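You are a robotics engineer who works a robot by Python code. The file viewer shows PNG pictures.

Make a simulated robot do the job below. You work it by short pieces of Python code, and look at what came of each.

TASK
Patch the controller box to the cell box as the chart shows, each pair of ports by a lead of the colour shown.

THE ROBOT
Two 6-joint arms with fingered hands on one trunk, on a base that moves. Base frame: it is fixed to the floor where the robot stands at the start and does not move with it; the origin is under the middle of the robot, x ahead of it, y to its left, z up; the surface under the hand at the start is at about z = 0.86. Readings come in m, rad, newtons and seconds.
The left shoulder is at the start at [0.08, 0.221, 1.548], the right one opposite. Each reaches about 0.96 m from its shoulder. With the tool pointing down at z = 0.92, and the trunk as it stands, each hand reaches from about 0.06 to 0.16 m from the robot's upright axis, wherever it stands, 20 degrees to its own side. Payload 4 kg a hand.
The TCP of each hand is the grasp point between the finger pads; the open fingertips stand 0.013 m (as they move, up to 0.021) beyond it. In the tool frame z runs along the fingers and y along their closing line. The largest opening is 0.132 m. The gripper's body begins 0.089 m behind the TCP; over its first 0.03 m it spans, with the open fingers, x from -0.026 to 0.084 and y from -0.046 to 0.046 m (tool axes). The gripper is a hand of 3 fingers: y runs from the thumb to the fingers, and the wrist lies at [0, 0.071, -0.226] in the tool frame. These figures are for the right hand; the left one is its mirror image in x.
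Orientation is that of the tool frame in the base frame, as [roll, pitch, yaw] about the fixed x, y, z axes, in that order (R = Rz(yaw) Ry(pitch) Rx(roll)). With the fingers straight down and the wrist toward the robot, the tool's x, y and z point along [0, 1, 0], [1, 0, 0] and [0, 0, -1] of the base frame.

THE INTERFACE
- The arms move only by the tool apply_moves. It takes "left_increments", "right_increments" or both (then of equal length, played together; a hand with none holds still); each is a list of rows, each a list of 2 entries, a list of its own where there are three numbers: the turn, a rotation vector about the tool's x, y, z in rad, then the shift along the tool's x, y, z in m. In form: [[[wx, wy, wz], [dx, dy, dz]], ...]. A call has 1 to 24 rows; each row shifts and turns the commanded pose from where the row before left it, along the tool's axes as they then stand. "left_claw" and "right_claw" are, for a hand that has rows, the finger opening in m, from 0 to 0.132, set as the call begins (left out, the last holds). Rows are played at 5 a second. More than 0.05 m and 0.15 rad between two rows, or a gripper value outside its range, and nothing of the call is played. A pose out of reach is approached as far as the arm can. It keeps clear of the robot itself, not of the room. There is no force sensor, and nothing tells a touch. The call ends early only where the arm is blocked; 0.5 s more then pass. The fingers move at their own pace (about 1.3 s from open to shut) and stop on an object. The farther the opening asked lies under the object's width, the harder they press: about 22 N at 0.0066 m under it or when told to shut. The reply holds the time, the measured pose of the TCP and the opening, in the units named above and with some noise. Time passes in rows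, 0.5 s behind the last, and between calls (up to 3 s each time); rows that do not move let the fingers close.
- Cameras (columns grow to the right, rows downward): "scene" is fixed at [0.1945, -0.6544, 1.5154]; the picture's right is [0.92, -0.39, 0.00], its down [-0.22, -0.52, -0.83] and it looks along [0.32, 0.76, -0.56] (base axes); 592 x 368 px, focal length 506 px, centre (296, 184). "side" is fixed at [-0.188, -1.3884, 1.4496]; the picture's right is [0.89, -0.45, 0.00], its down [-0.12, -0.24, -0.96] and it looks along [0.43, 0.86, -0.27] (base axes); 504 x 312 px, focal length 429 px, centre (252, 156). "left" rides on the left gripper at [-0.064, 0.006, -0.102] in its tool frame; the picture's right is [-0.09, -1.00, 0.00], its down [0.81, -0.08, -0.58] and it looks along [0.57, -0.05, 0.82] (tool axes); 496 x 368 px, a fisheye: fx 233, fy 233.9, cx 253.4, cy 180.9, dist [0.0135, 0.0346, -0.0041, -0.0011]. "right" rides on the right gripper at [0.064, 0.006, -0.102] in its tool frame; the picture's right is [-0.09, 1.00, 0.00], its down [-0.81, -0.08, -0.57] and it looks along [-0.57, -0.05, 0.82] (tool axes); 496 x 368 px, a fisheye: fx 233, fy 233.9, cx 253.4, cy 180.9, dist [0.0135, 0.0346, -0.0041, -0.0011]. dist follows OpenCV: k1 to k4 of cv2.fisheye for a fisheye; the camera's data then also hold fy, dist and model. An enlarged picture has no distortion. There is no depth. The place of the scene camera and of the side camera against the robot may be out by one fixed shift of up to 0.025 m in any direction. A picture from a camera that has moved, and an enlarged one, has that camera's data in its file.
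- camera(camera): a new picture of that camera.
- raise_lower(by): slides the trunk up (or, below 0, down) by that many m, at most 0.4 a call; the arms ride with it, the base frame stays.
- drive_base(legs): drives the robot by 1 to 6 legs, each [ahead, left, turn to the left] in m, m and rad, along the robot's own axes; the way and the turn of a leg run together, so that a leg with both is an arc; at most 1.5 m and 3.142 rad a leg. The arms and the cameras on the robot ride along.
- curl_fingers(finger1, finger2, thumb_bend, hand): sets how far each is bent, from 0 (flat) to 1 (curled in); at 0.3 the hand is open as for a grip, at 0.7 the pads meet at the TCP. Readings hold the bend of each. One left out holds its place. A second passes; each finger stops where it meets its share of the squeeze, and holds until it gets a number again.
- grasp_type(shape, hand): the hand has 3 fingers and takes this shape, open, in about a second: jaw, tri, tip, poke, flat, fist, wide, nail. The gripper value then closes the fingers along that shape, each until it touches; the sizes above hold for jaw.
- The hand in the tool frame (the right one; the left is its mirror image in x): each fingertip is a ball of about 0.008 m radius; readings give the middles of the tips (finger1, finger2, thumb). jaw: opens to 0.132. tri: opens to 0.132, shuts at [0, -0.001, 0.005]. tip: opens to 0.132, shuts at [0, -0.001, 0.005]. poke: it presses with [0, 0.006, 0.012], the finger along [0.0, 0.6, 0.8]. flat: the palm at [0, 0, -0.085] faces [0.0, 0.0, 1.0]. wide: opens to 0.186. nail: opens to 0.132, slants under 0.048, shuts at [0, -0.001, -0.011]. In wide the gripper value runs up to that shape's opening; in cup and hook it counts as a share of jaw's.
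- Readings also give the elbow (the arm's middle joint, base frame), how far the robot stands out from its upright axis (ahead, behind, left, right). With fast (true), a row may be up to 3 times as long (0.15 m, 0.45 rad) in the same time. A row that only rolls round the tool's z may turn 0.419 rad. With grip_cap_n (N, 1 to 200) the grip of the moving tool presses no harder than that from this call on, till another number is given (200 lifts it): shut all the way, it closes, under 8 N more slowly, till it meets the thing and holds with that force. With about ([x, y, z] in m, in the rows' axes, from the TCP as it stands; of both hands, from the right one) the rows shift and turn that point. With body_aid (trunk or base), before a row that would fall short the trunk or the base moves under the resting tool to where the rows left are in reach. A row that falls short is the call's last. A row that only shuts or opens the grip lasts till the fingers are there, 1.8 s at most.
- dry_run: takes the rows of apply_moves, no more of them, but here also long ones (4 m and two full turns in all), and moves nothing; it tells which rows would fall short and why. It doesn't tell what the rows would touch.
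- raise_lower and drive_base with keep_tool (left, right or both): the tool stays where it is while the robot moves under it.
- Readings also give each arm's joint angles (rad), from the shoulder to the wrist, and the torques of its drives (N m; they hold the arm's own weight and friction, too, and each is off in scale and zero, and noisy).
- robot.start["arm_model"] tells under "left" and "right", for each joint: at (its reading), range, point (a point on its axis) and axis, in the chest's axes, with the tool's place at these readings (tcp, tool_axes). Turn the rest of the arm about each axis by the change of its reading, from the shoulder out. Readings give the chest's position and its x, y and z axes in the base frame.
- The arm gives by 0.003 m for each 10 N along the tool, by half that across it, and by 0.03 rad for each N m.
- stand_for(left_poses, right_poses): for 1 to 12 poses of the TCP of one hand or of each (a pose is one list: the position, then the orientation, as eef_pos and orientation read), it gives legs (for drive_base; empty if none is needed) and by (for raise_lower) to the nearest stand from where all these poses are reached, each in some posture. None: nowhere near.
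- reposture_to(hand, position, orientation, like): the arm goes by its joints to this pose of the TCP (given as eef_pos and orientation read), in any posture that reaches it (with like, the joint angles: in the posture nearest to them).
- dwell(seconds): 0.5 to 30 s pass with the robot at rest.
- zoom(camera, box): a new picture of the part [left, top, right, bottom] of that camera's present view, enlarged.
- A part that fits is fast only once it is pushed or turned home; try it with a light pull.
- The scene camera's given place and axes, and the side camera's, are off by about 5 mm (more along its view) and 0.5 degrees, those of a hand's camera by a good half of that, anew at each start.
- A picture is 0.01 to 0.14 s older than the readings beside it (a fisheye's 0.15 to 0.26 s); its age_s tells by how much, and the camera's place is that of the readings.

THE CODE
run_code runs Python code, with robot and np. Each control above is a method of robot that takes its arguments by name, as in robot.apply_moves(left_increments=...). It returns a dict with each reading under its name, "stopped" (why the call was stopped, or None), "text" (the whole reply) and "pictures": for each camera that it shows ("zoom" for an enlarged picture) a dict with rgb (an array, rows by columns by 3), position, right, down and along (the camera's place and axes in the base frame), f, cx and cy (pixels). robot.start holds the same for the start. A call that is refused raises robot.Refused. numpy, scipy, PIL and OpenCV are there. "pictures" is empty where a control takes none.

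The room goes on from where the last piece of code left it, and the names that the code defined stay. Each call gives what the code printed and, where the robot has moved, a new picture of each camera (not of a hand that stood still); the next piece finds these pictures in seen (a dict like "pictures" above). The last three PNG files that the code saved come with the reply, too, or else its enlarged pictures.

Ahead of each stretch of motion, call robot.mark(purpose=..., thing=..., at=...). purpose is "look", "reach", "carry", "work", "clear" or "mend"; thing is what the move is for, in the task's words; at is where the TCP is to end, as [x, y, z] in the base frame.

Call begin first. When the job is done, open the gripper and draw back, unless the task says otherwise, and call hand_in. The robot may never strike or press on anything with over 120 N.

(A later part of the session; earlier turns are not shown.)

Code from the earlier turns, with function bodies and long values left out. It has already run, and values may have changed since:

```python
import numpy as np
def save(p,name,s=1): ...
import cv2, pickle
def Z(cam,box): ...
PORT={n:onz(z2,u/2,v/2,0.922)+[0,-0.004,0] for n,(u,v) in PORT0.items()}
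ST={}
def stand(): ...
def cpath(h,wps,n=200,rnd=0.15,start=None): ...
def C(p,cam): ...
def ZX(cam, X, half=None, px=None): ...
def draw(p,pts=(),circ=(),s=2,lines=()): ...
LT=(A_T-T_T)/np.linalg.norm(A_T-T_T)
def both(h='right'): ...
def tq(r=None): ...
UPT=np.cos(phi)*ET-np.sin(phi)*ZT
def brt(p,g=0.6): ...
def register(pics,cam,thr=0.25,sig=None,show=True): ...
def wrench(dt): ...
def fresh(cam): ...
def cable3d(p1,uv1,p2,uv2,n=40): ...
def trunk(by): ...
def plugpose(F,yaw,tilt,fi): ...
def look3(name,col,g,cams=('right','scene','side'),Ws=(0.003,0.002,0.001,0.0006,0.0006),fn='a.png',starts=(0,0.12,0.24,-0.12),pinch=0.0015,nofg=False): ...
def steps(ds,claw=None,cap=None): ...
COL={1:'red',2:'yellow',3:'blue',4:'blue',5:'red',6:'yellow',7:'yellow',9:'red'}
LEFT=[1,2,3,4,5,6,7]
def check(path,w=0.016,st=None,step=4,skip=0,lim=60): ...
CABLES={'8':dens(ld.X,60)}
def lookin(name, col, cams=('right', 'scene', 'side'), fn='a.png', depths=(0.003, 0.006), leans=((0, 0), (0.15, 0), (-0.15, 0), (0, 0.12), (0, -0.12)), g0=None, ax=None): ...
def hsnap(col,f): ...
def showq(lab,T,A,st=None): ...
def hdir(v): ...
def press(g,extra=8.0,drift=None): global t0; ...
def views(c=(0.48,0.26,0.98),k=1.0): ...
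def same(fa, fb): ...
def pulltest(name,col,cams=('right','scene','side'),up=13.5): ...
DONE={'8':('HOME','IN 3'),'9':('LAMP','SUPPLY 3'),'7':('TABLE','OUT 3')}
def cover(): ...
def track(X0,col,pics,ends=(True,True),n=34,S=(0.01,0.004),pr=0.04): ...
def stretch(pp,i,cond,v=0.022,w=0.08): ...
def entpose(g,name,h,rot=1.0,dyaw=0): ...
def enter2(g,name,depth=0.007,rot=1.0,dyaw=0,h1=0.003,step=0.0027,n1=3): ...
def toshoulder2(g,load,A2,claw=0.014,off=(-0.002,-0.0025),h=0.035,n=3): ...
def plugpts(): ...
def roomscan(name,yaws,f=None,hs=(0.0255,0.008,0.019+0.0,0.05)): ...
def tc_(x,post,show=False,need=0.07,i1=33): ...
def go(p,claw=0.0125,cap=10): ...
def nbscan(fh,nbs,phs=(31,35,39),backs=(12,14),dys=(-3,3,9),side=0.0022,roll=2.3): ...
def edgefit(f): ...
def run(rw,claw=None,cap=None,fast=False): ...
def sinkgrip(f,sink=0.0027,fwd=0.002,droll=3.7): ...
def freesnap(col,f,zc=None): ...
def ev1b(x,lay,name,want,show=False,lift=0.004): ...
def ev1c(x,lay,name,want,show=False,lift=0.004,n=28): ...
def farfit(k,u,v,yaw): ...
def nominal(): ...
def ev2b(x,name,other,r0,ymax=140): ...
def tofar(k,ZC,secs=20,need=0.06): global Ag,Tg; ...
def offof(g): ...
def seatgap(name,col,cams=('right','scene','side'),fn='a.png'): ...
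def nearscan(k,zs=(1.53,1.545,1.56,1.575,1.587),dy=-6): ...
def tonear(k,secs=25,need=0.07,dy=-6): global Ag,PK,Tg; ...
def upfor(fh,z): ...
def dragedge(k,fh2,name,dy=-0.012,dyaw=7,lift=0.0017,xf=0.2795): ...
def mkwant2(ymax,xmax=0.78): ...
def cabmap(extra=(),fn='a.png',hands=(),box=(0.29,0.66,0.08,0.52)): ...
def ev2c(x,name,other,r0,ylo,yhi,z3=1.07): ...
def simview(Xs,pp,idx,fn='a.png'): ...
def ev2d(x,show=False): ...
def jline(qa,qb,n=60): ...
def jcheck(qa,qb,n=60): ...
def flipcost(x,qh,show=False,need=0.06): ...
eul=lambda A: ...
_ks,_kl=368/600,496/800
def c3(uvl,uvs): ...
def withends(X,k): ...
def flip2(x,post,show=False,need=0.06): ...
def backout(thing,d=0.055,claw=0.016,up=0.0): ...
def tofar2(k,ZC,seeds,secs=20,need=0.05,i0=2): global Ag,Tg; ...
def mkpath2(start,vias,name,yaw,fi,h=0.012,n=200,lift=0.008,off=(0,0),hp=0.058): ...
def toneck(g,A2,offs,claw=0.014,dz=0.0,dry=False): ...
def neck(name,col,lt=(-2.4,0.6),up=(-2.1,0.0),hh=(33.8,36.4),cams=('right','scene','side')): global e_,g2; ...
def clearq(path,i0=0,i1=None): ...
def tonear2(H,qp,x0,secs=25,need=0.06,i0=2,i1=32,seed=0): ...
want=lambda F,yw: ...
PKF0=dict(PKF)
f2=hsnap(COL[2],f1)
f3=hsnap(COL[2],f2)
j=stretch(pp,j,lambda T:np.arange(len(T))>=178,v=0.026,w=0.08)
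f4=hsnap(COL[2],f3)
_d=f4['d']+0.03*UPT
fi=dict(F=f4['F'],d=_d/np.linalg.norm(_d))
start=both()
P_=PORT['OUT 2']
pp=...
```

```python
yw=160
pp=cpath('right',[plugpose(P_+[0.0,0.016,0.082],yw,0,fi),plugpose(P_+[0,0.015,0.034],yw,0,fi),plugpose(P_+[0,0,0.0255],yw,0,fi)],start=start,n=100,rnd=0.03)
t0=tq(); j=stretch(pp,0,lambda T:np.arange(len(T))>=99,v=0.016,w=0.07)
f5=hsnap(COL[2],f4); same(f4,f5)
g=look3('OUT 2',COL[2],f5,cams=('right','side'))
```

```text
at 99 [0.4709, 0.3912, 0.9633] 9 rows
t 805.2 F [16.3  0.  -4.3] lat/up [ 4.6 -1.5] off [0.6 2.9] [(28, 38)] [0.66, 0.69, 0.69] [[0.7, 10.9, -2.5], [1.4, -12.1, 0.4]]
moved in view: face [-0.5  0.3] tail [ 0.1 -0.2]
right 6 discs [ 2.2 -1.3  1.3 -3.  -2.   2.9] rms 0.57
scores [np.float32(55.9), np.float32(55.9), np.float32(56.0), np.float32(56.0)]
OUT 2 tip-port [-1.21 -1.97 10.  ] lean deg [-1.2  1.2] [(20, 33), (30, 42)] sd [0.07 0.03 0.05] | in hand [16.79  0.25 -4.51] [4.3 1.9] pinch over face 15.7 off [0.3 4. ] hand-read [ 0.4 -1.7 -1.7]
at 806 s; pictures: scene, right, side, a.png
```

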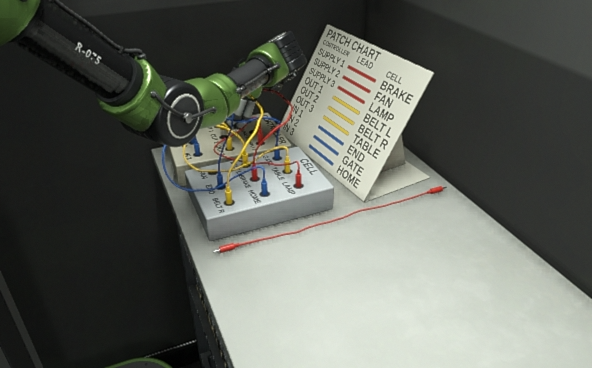

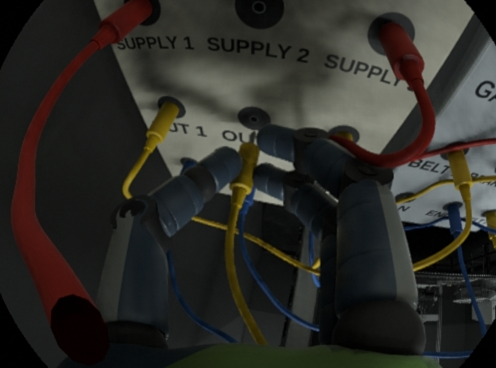

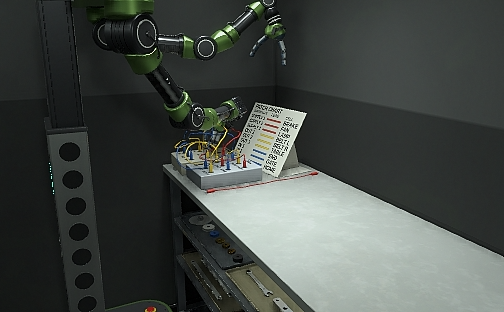

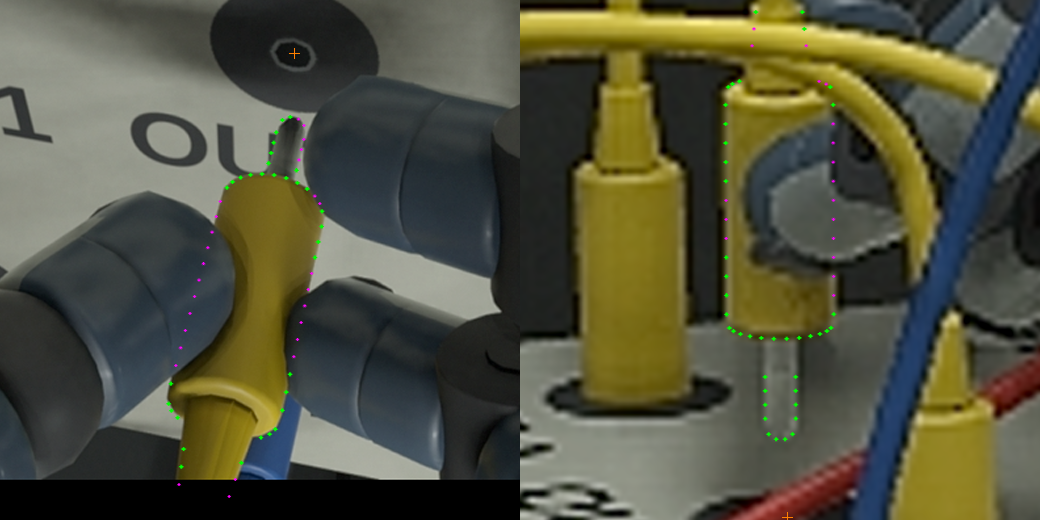

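```python
E_=entpose(g,'OUT 2',-0.009,1.0); showq('entry',*E_)
robot.mark(purpose='work',thing='yellow lead plug into OUT 2',at=E_[0].tolist())
t0=tq(); enter2(g,'OUT 2',depth=0.009,rot=1.0); w_=wrench(tq()-t0); print(w_.round(1))
g1=lookin('OUT 2',COL[2],cams=('right','side'))
```

```text
entry                  F [-0.6   0.64  0.93 -2.14  1.43 -1.  ] m0.58 b0.31  N [-0.6   0.64  0.93  1.   -1.43  2.14] m0.58 b0.31
[ 0.2 -0.4  4. ]
right 5 discs [ 2.8  0.3  0.3  0.1 -1.1  3.5] rms 0.22
OUT 2 gap 9.2 lean [-1.2  0.1] [(28, 33), (36, 42)] score 68 pinch over face 15.6 off [0.6 4.6] tips [[-0.5, 11.2, -1.2], [1.4, -12.1, 0.4]] [0.66, 0.7, 0.69]
at 808 s; pictures: scene, right, side, a.png
```

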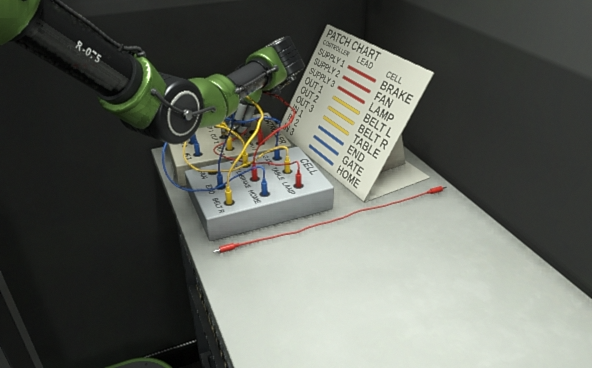

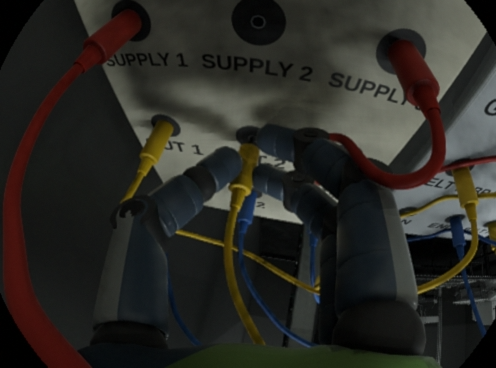

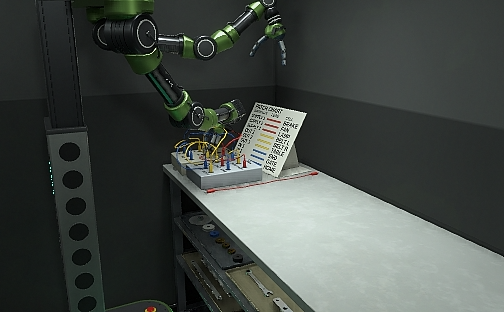

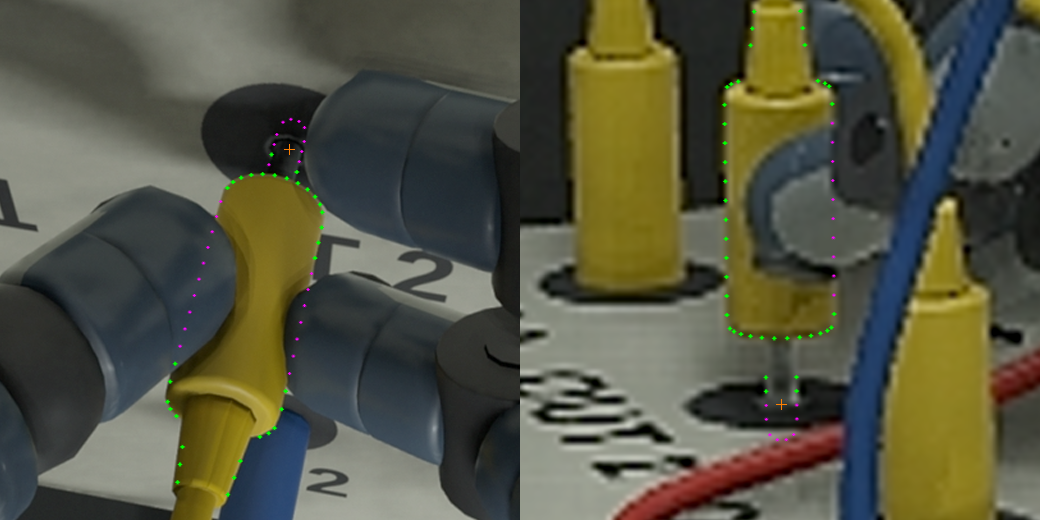

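```python
toneck(g1,nominal(),[(23,-0.3,3.5,0.3),(30,-1.2,1.8,0.7),(35.6,-2.0,-0.6,1)],dz=0.0008)
ok_=neck('OUT 2',COL[2],up=(-1.8,0.0),cams=('right','side'))
```

```text
shift [-3.4  4.7 20.8] margin (0.53, 4, 5) body 0.31 dq 0.04 rows 1 qend [-0.63  0.67  0.97  0.91 -1.48  2.26] {'ctrl': (6, 'B0', 0), 'cab9': (-4, 'A0', 4), 'cab7': (14, 'A1', 1), 'cab5': (1, 'cam', 3)}
right 6 discs [ 3.1 -0.6 -0.  -1.4  1.4  1.4] rms 0.43
OUT 2 gap 8.9 lean [-2.9  2.5] [(26, 36), (17, 31)] score 55 pinch over face 33.2 off [-3.2 -2.4] tips [[0.3, 16.1, 1.4], [-0.4, -17.2, -1.6]] [0.66, 0.66, 0.66]
not closed
at 810 s; pictures: scene, right, side, a.png
```

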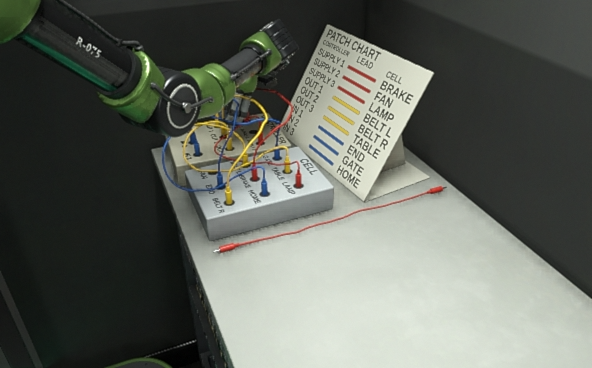

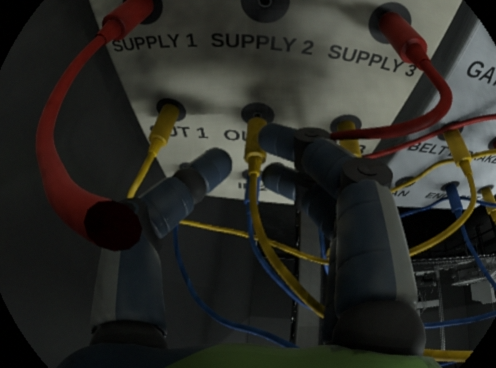

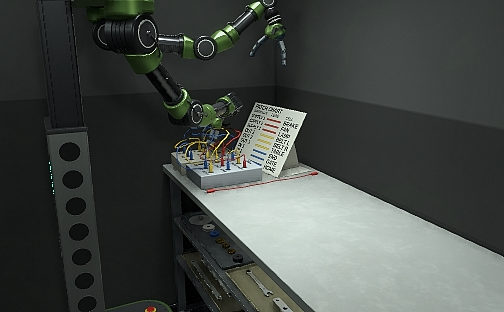

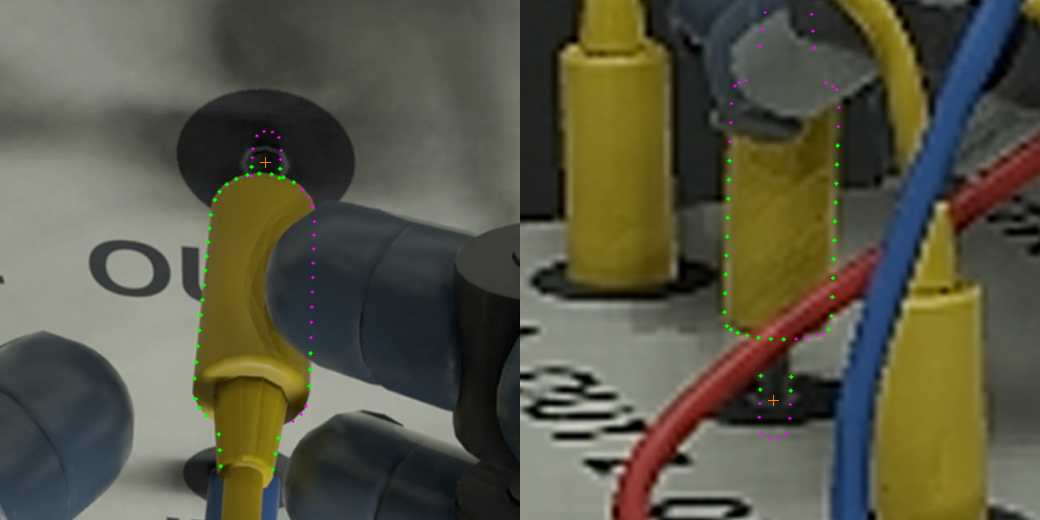

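```python
_d=2.9*hdir(LT)+2.2*hdir(UPT)+np.array([0,0,2.2]); print(_d.round(2)); steps([tuple(_d)])
ok_=neck('OUT 2',COL[2],up=(-1.8,0.2),cams=('right','side'))
```

```text
[ 1.07 -3.48  2.2 ]
right 7 discs [ 3.   0.2  1.5 -2.  -0.9  1.1] rms 0.43
OUT 2 gap 8.8 lean [-3.3  2.4] [(32, 40), (17, 31)] score 62 pinch over face 34.9 off [-0.9 -1.3] tips [[0.3, 16.1, 1.4], [-0.4, -17.2, -1.6]] [0.66, 0.66, 0.66]
bend [0.66, 0.69, 0.71] tips rel [[9.38, 5.49, 20.42], [0.22, 11.96, -0.71], [0.23, -6.57, 4.11]] w 0.0082
right 7 discs [ 3.1  0.4  1.2 -0.8  0.6  2. ] rms 0.51
OUT 2 gap 9.0 lean [-2.6  4.3] [(20, 22), (21, 34)] score 45 pinch over face 34.9 off [0.9 0.8] tips [[0.2, 12.0, -0.7], [0.2, -6.6, 4.1]] [0.66, 0.69, 0.71]
closed; to axis [-2.1  3.5] LT -2.6 UPT -3.2
at 812 s; pictures: scene, right, side, a.png
```

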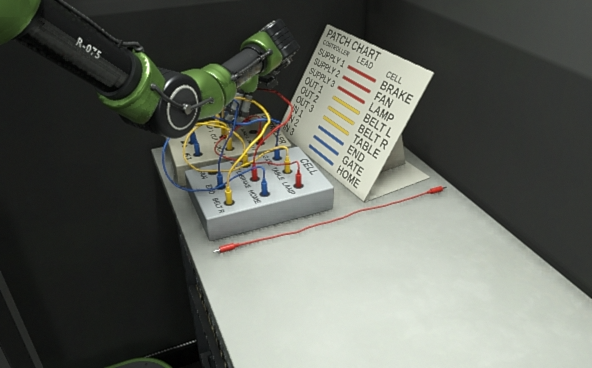

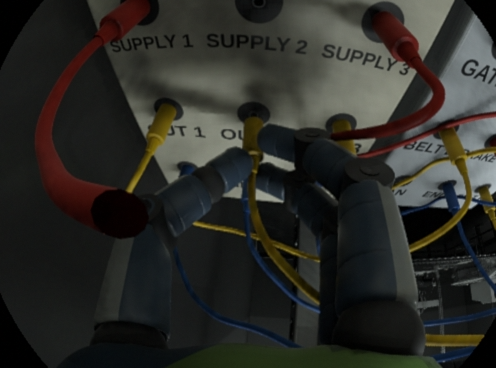

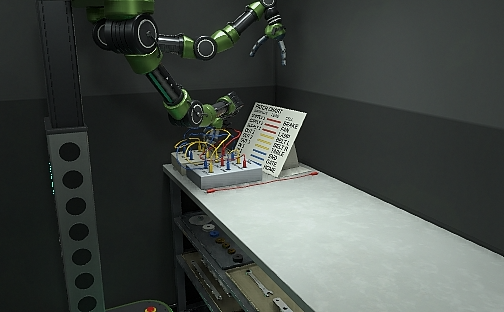

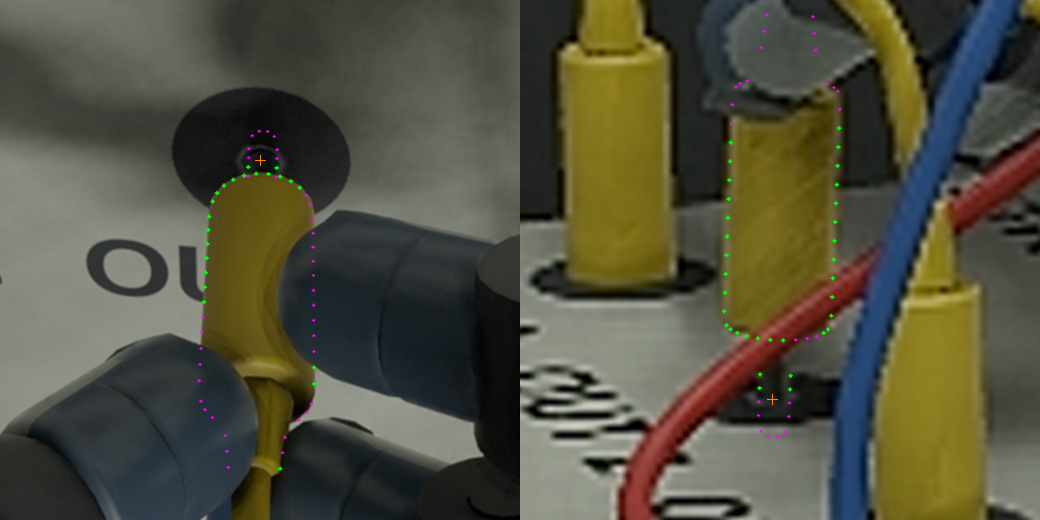

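```python
t0=tq(); steps([(-1.4,2.3,-0.6),(-1.2,2.0,-1.0)])
g2=lookin('OUT 2',COL[2],('right','side')); e_=(PORT['OUT 2']-(g2['F']-0.035*g2['d']))*1e3; print('to axis',e_[:2].round(1),'LT %.1f UPT %.1f'%(e_@hdir(LT),e_@hdir(UPT)),wrench(tq()-t0).round(1)); g2['P']=PORT['OUT 2']
```

```text
right 7 discs [ 3.1 -0.2  0.2  1.3  2.   1.1] rms 0.51
OUT 2 gap 9.1 lean [0.8 0.2] [(25, 26), (26, 34)] score 50 pinch over face 34.3 off [0.7 0.3] tips [[-0.1, 12.0, -1.8], [0.2, -6.6, 4.1]] [0.66, 0.69, 0.72]
to axis [0.5 0.1] LT -0.2 UPT 0.5 [-0.  -0.7  1.9]
at 813 s; pictures: scene, right, side, a.png
```

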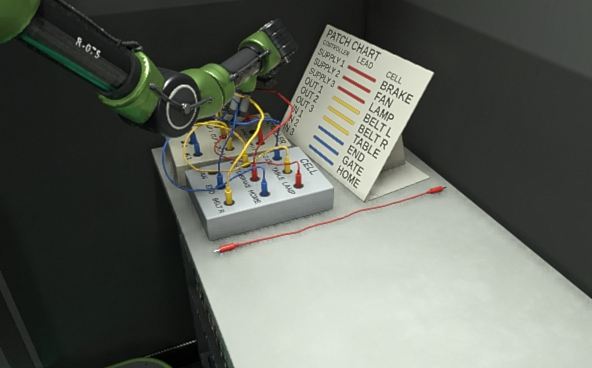

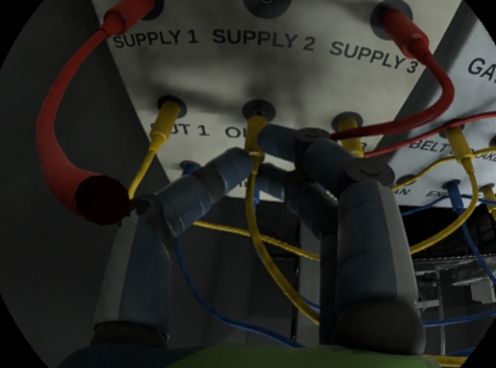

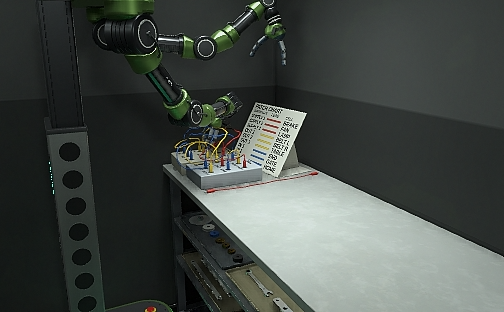

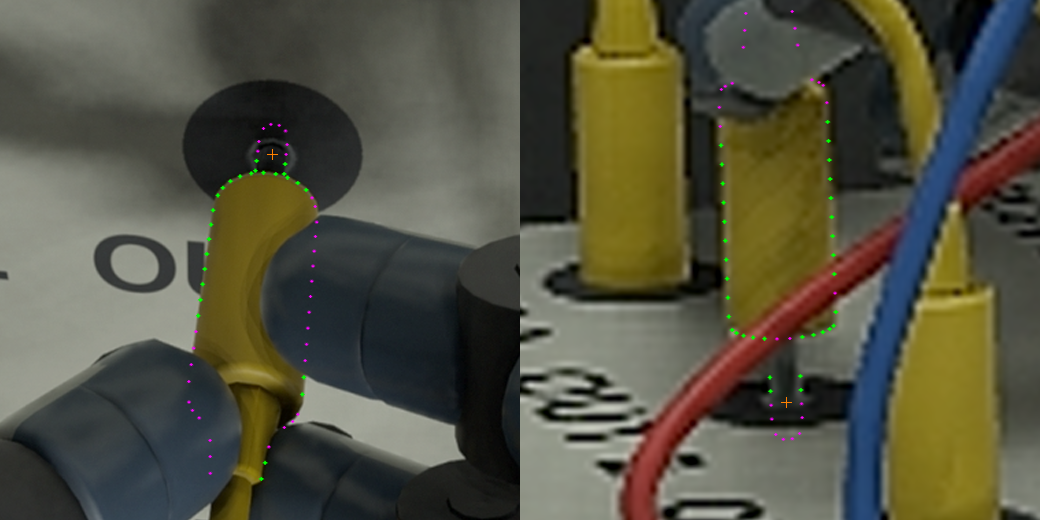

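```python
_t=t0
press(g2,extra=6.6,drift=np.array([0.7,0.0,0])); t0=_t; print('total',wrench(tq()-t0).round(1))
sg=seatgap('OUT 2',COL[2],cams=('right','side'))
```

```text
drift [0.7 0.  0. ] force [-1.2 -0.5  8.4] [0.66, 0.69, 0.7] [[-0.4, 11.6, -1.3], [0.8, -7.5, 2.7]]
total [-1.2 -1.1 10.2]
right 3 discs [ 2.5 -0.9  0.6 -0.5  2.8  3.3] rms 0.13
OUT 2 gap -0.1 lean [-1.7 -0.3] [(17, 18), (19, 30)]
at 815 s; pictures: scene, right, side, a.png
```

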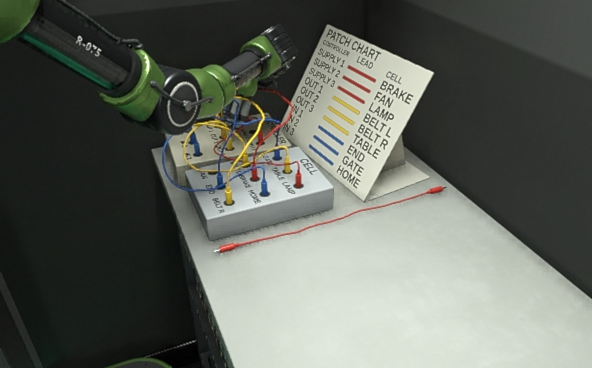

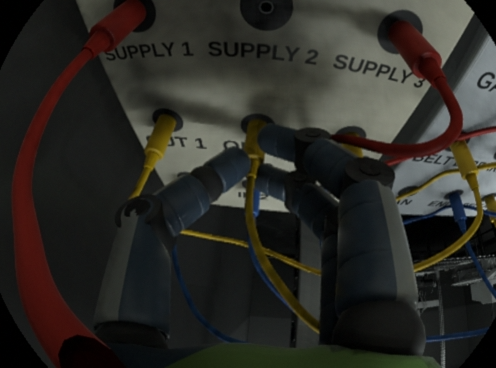

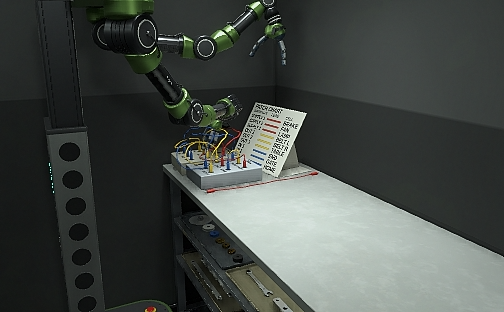

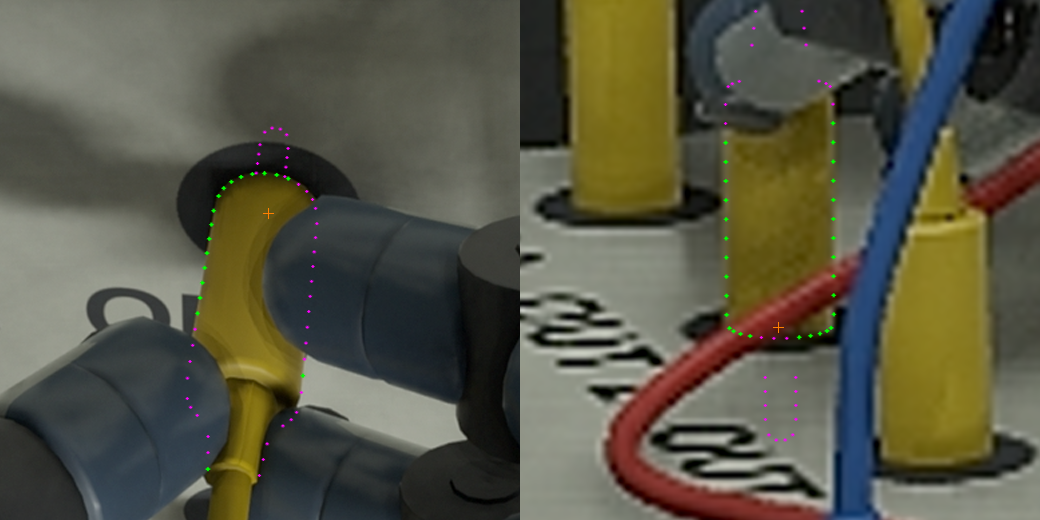

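```python
sg=pulltest('OUT 2',COL[2],cams=('right','side'))
T,A=both(); _c=T+A@np.array([0.064,0.006,-0.102]); print(_c)
_pc=[C(ZX('side',_c,px=42),'side'),C(ZX('left',_c,px=45),'left'),C(ZX('scene',_c,px=60),'scene')]
save(np.hstack([cv2.resize(brt(x_,0.7)['rgb'],(int(x_['rgb'].shape[1]*460/x_['rgb'].shape[0]),460)) for x_ in _pc]),'b.png')
```

```text
pull [ 0.2  0.1 -0.8] [0.66, 0.68, 0.71] [[0.8, 12.1, -1.2], [0.1, -9.3, 3.1]]
right 6 discs [ 3.  -1.1  0.6 -0.4 -2.4  2.1] rms 0.45
OUT 2 gap -0.0 lean [-0.  -0.3] [(28, 33), (31, 40)]
[0.5678 0.391  1.0303]
at 816 s; pictures: scene, right, side, a.png, b.png
```

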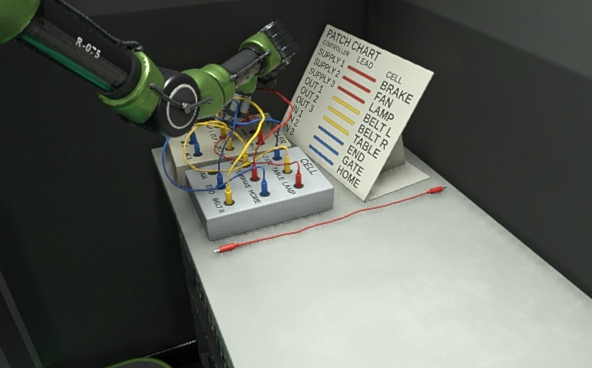

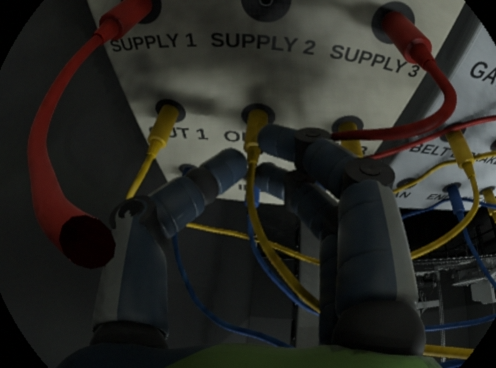

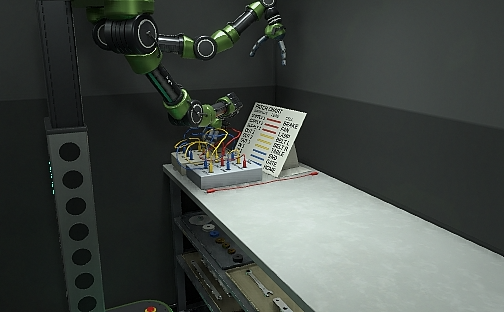

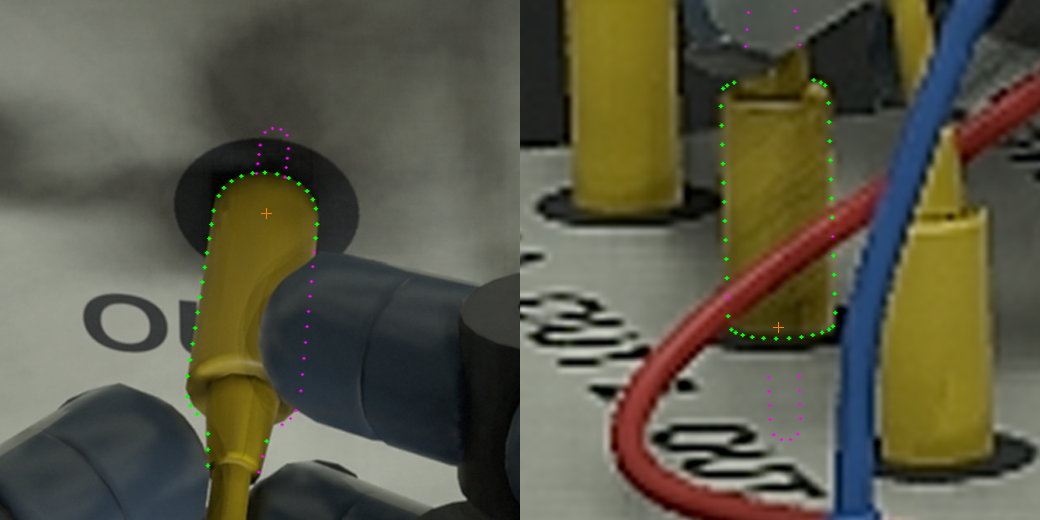

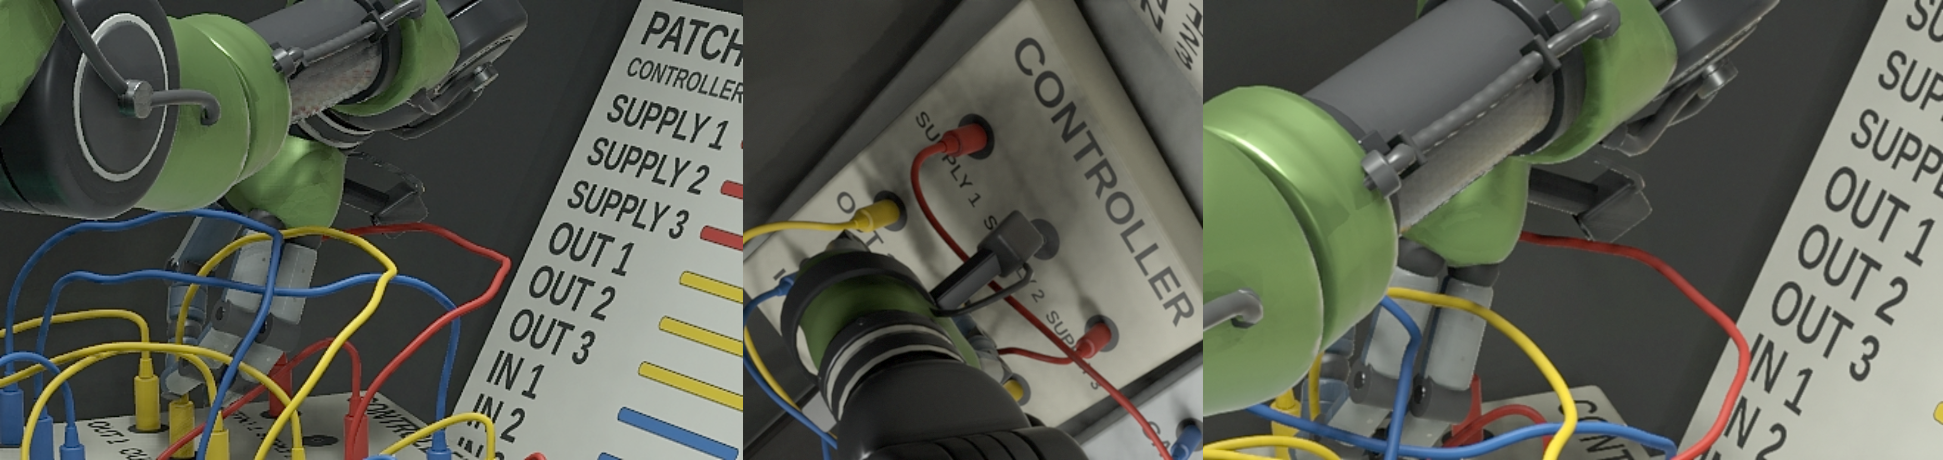

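```python
backout('yellow lead plug in OUT 2',0.06,claw=0.014)
DONE['2']=('BELT R','OUT 2'); LEFT.remove(2); PKF=dict(PKF0)
T,A=both(); _pc=[C(ZX('side',T+[0,-0.04,0.02],px=45),'side'),C(ZX('left',T,px=50),'left'),Z('right',[130,60,430,360])]
save(np.hstack([cv2.resize(brt(x_,0.7)['rgb'],(int(x_['rgb'].shape[1]*520/x_['rgb'].shape[0]),520)) for x_ in _pc]),'a.png')
```

```text
at 818 s; pictures: scene, right, side, a.png
```

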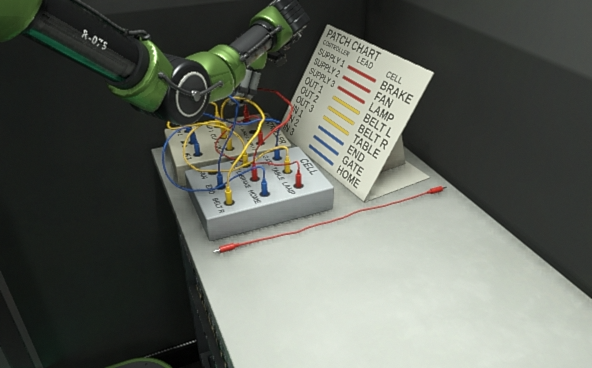

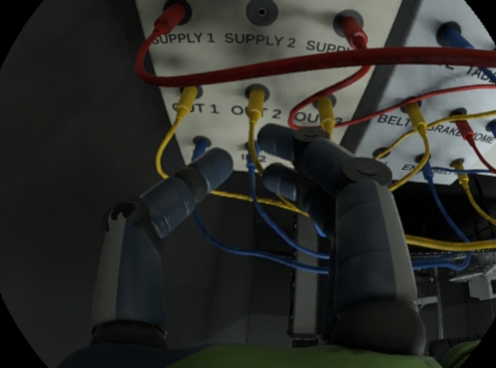

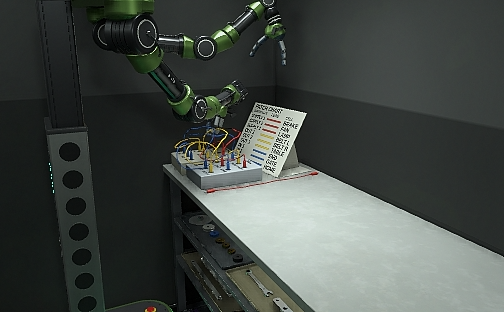

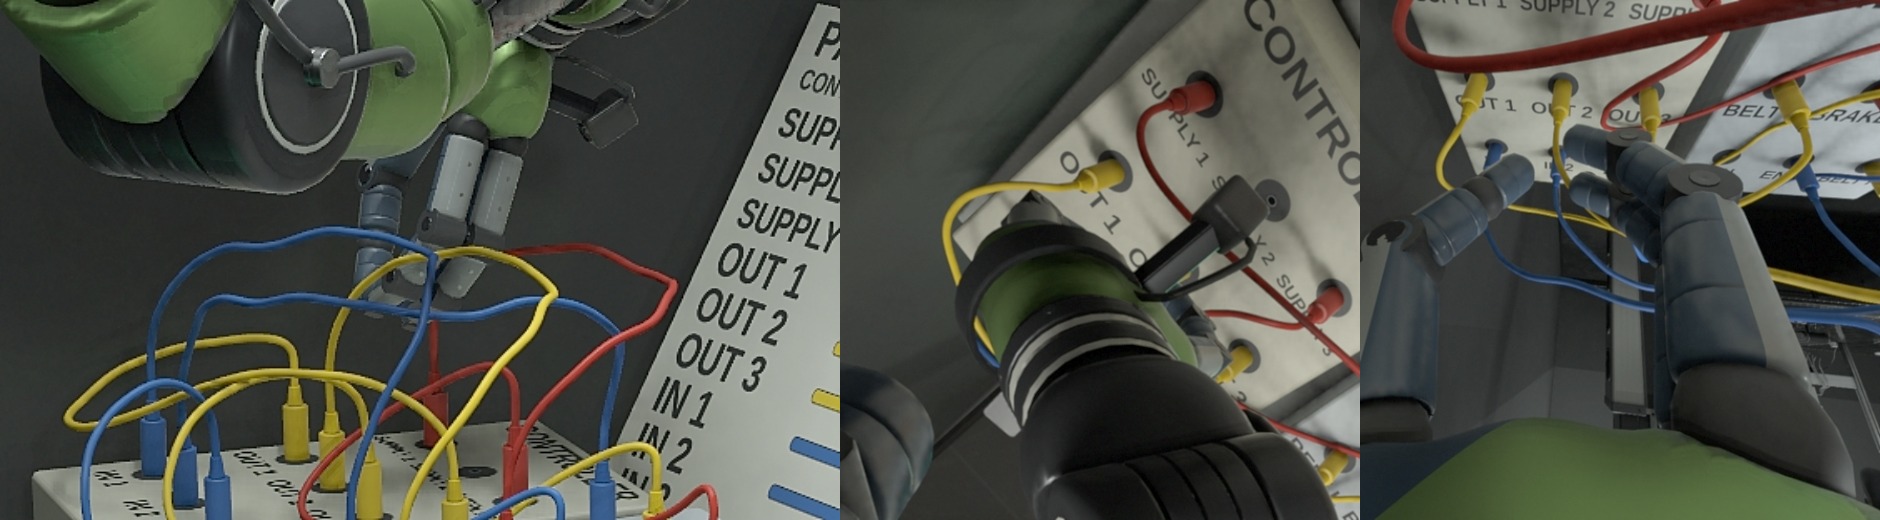

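```python
T,A=both(); robot.mark(purpose='clear',thing='yellow lead plug in OUT 2',at=(T+[0,0,1.553-stand()[3]]).tolist())
trunk(1.553-stand()[3]); print(stand(),ST['right_eef_pos'])
pv=views((0.45,0.28,1.0),1.08)
_p=fresh('right'); _z=[Z('right',[128,0,496,368])]; (ph_,),_=register(_z,'right'); pv.append(ph_)
_ims=[draw(brt(p_,0.8),lines=list(CABLES.values())) for p_ in pv]
save(np.hstack([cv2.resize(i,(int(i.shape[1]*600/i.shape[0]),600)) for i in (_ims[0],_ims[2])]),'a.png')
save(np.hstack([cv2.resize(i,(int(i.shape[1]*800/i.shape[0]),800)) for i in (_ims[1],_ims[3])]),'b.png')
```

```text
(0.0067, 0.1657, 0.002, 1.5501) [0.4928, 0.3921, 1.1238]
right 7 discs [ 2.4 -1.7  0.2  0.6  0.5  1.1] rms 0.07
at 820 s; pictures: scene, right, left, side, a.png, b.png
```

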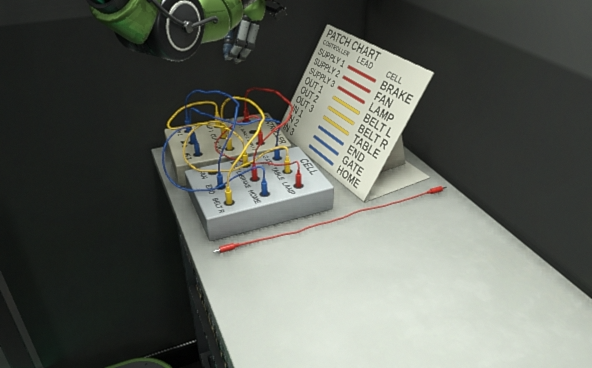

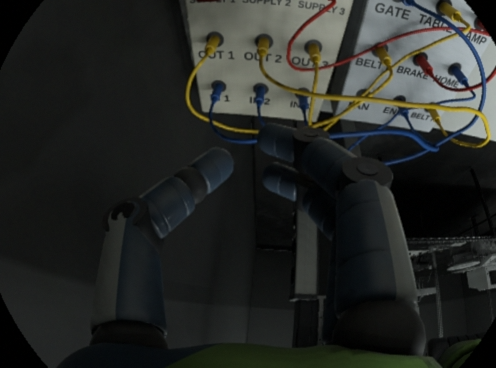

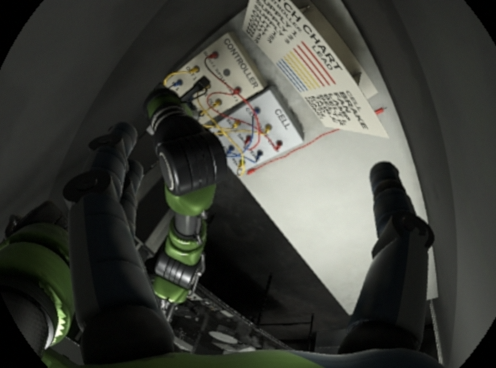

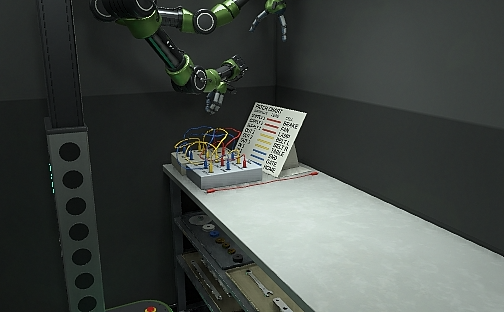

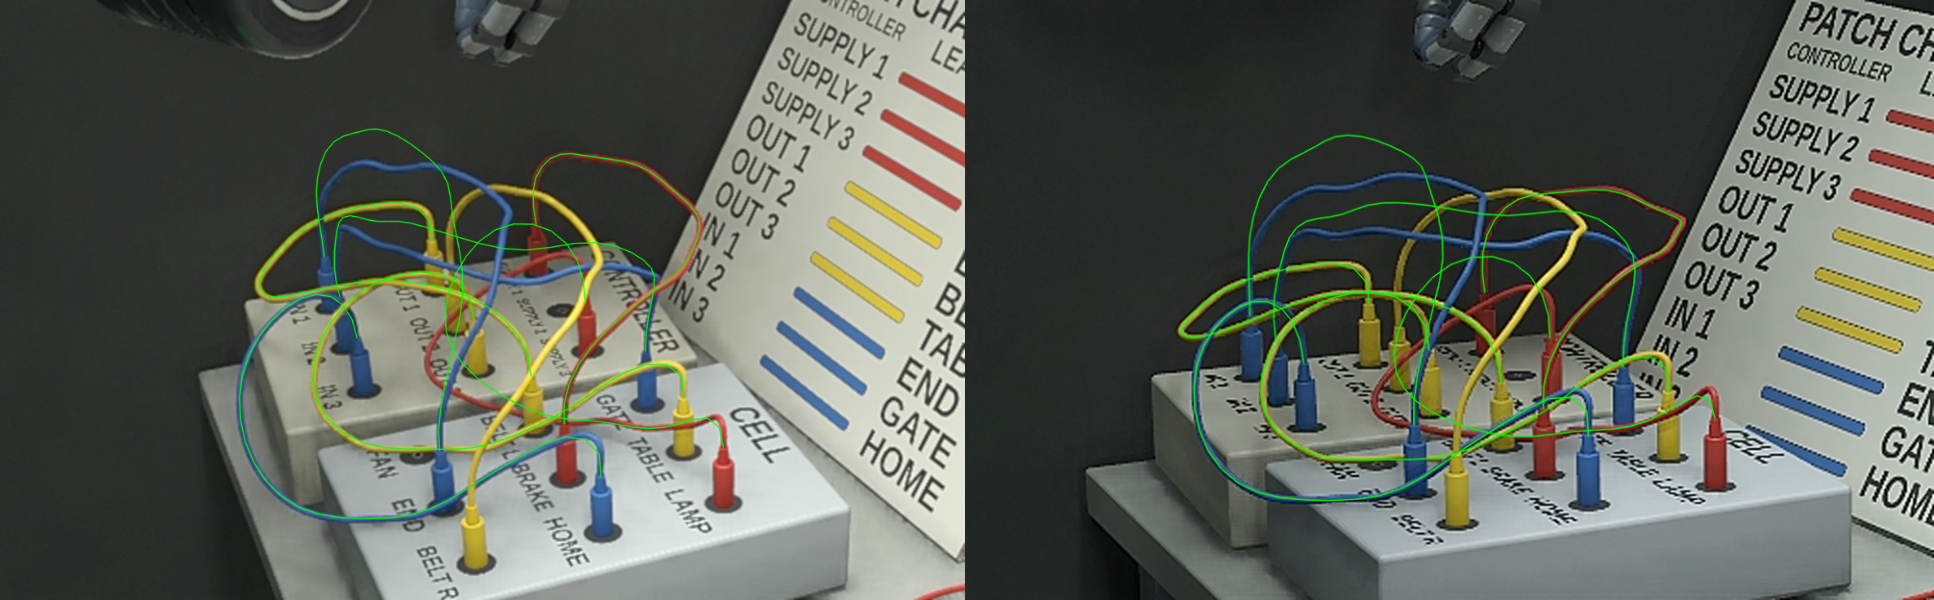

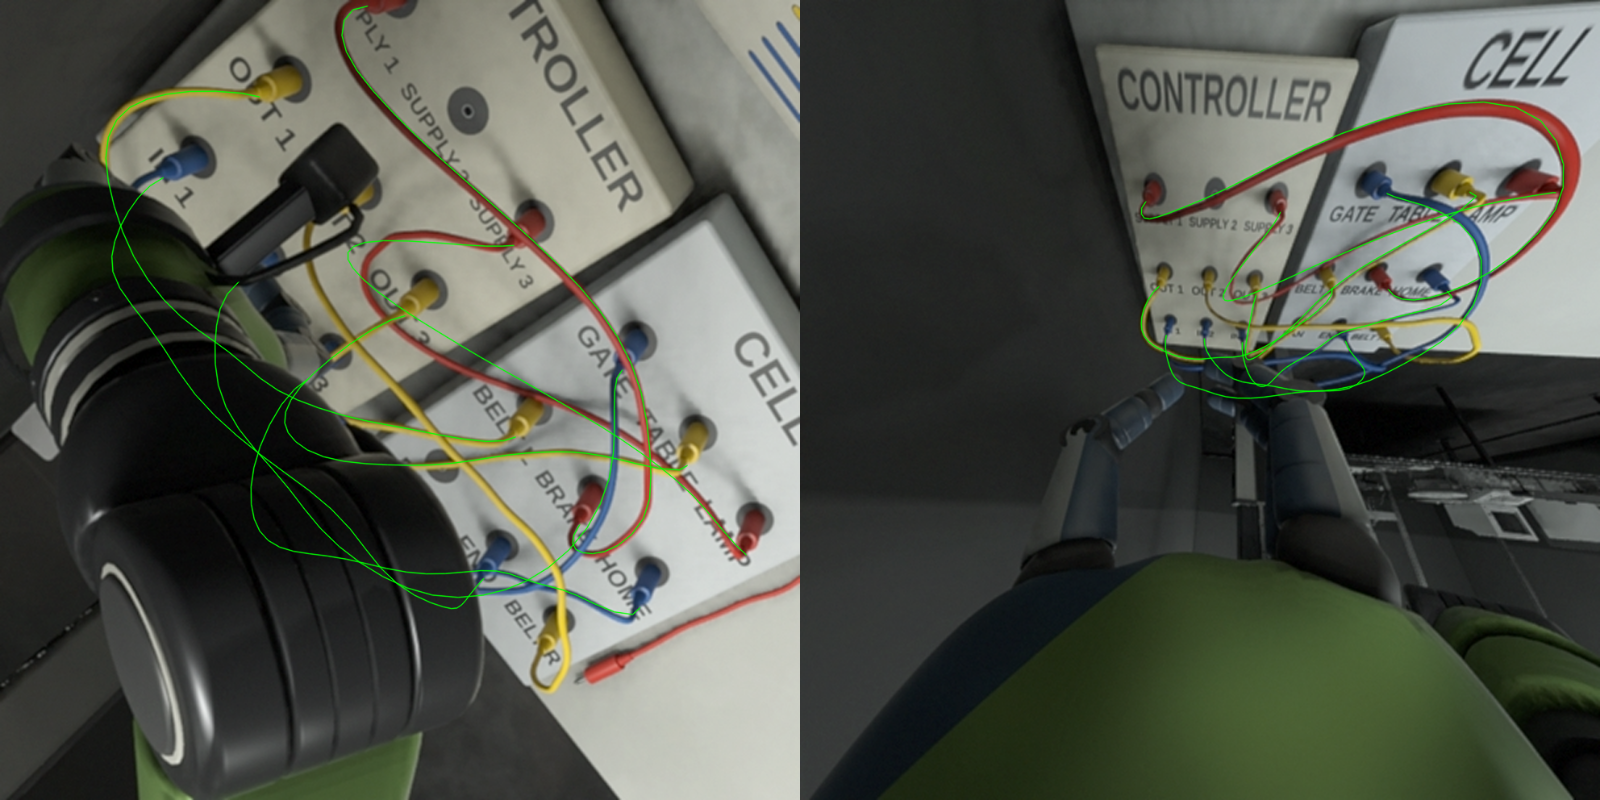

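```python
_kd=312/600
def c3b(uvs,uvd): return cable3d(pv[0],np.array(uvs)*_ks,pv[2],(np.array(uvd)-[965,0])*_kd)
X2n=c3([(545,645),(533,675),(550,690),(568,660),(562,580),(535,535),(460,460),(380,378),(320,290),(308,245),(320,215),(345,200)],[(472,510),(478,455),(515,405),(570,325),(600,262),(575,225),(530,193),(485,188),(455,210),(448,245),(452,280)])
X3n=c3b([(441,455),(445,400),(470,335),(498,270),(510,210),(475,180),(425,165),(365,161),(330,180),(320,220),(324,258)],[(1414,428),(1418,385),(1440,310),(1472,260),(1484,200),(1450,180),(1400,175),(1320,187),(1268,215),(1250,265),(1250,315)])
X4n=c3b([(647,352),(655,300),(650,272),(600,268),(545,280),(490,278),(420,258),(365,235),(342,226),(337,260),(342,300)],[(1624,368),(1635,300),(1635,255),(1585,235),(1530,244),(1460,242),(1380,234),(1320,232),(1292,238),(1280,290),(1277,345)])
NEW={}
for k,X0,vs in (('2',X2n,(0,1,2)),('3',X3n,(0,2,3)),('4',X4n,(0,2,3)),('6',CABLES['6'],(0,2)),('5',CABLES['5'],(0,1,2)),('7',CABLES['7'],(0,2)),('8',CABLES['8'],(0,2)),('9',CABLES['9'],(0,1,2))):
    a,b=DONE[k]; X0=X0.copy(); X0[0]=PORT[a]+[0,0,0.038]; X0[-1]=PORT[b]+[0,0,0.038]
    NEW[k]=track(X0,COL[int(k)],[pv[i] for i in vs],S=(0.008,0.004,0.003),pr=0.04 if len(vs)>2 else 0.008)
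_ims=[draw(brt(p_,0.8),lines=list(NEW.values())) for p_ in pv]
save(np.hstack([cv2.resize(i,(int(i.shape[1]*600/i.shape[0]),600)) for i in (_ims[0],_ims[2])]),'b.png')
save(np.hstack([cv2.resize(i,(int(i.shape[1]*800/i.shape[0]),800)) for i in (_ims[1],_ims[3])]),'c.png')
CABLES.update(NEW); cover(); cabmap()
```

```text
8 {}
9 {}
7 {'FAN': (4, 2)}
6 {}
5 {'SUPPLY 2': (18, 109)}
4 {'FAN': (12, 129)}
3 {}
2 {}
at 820 s; pictures: b.png, c.png, a.png
```

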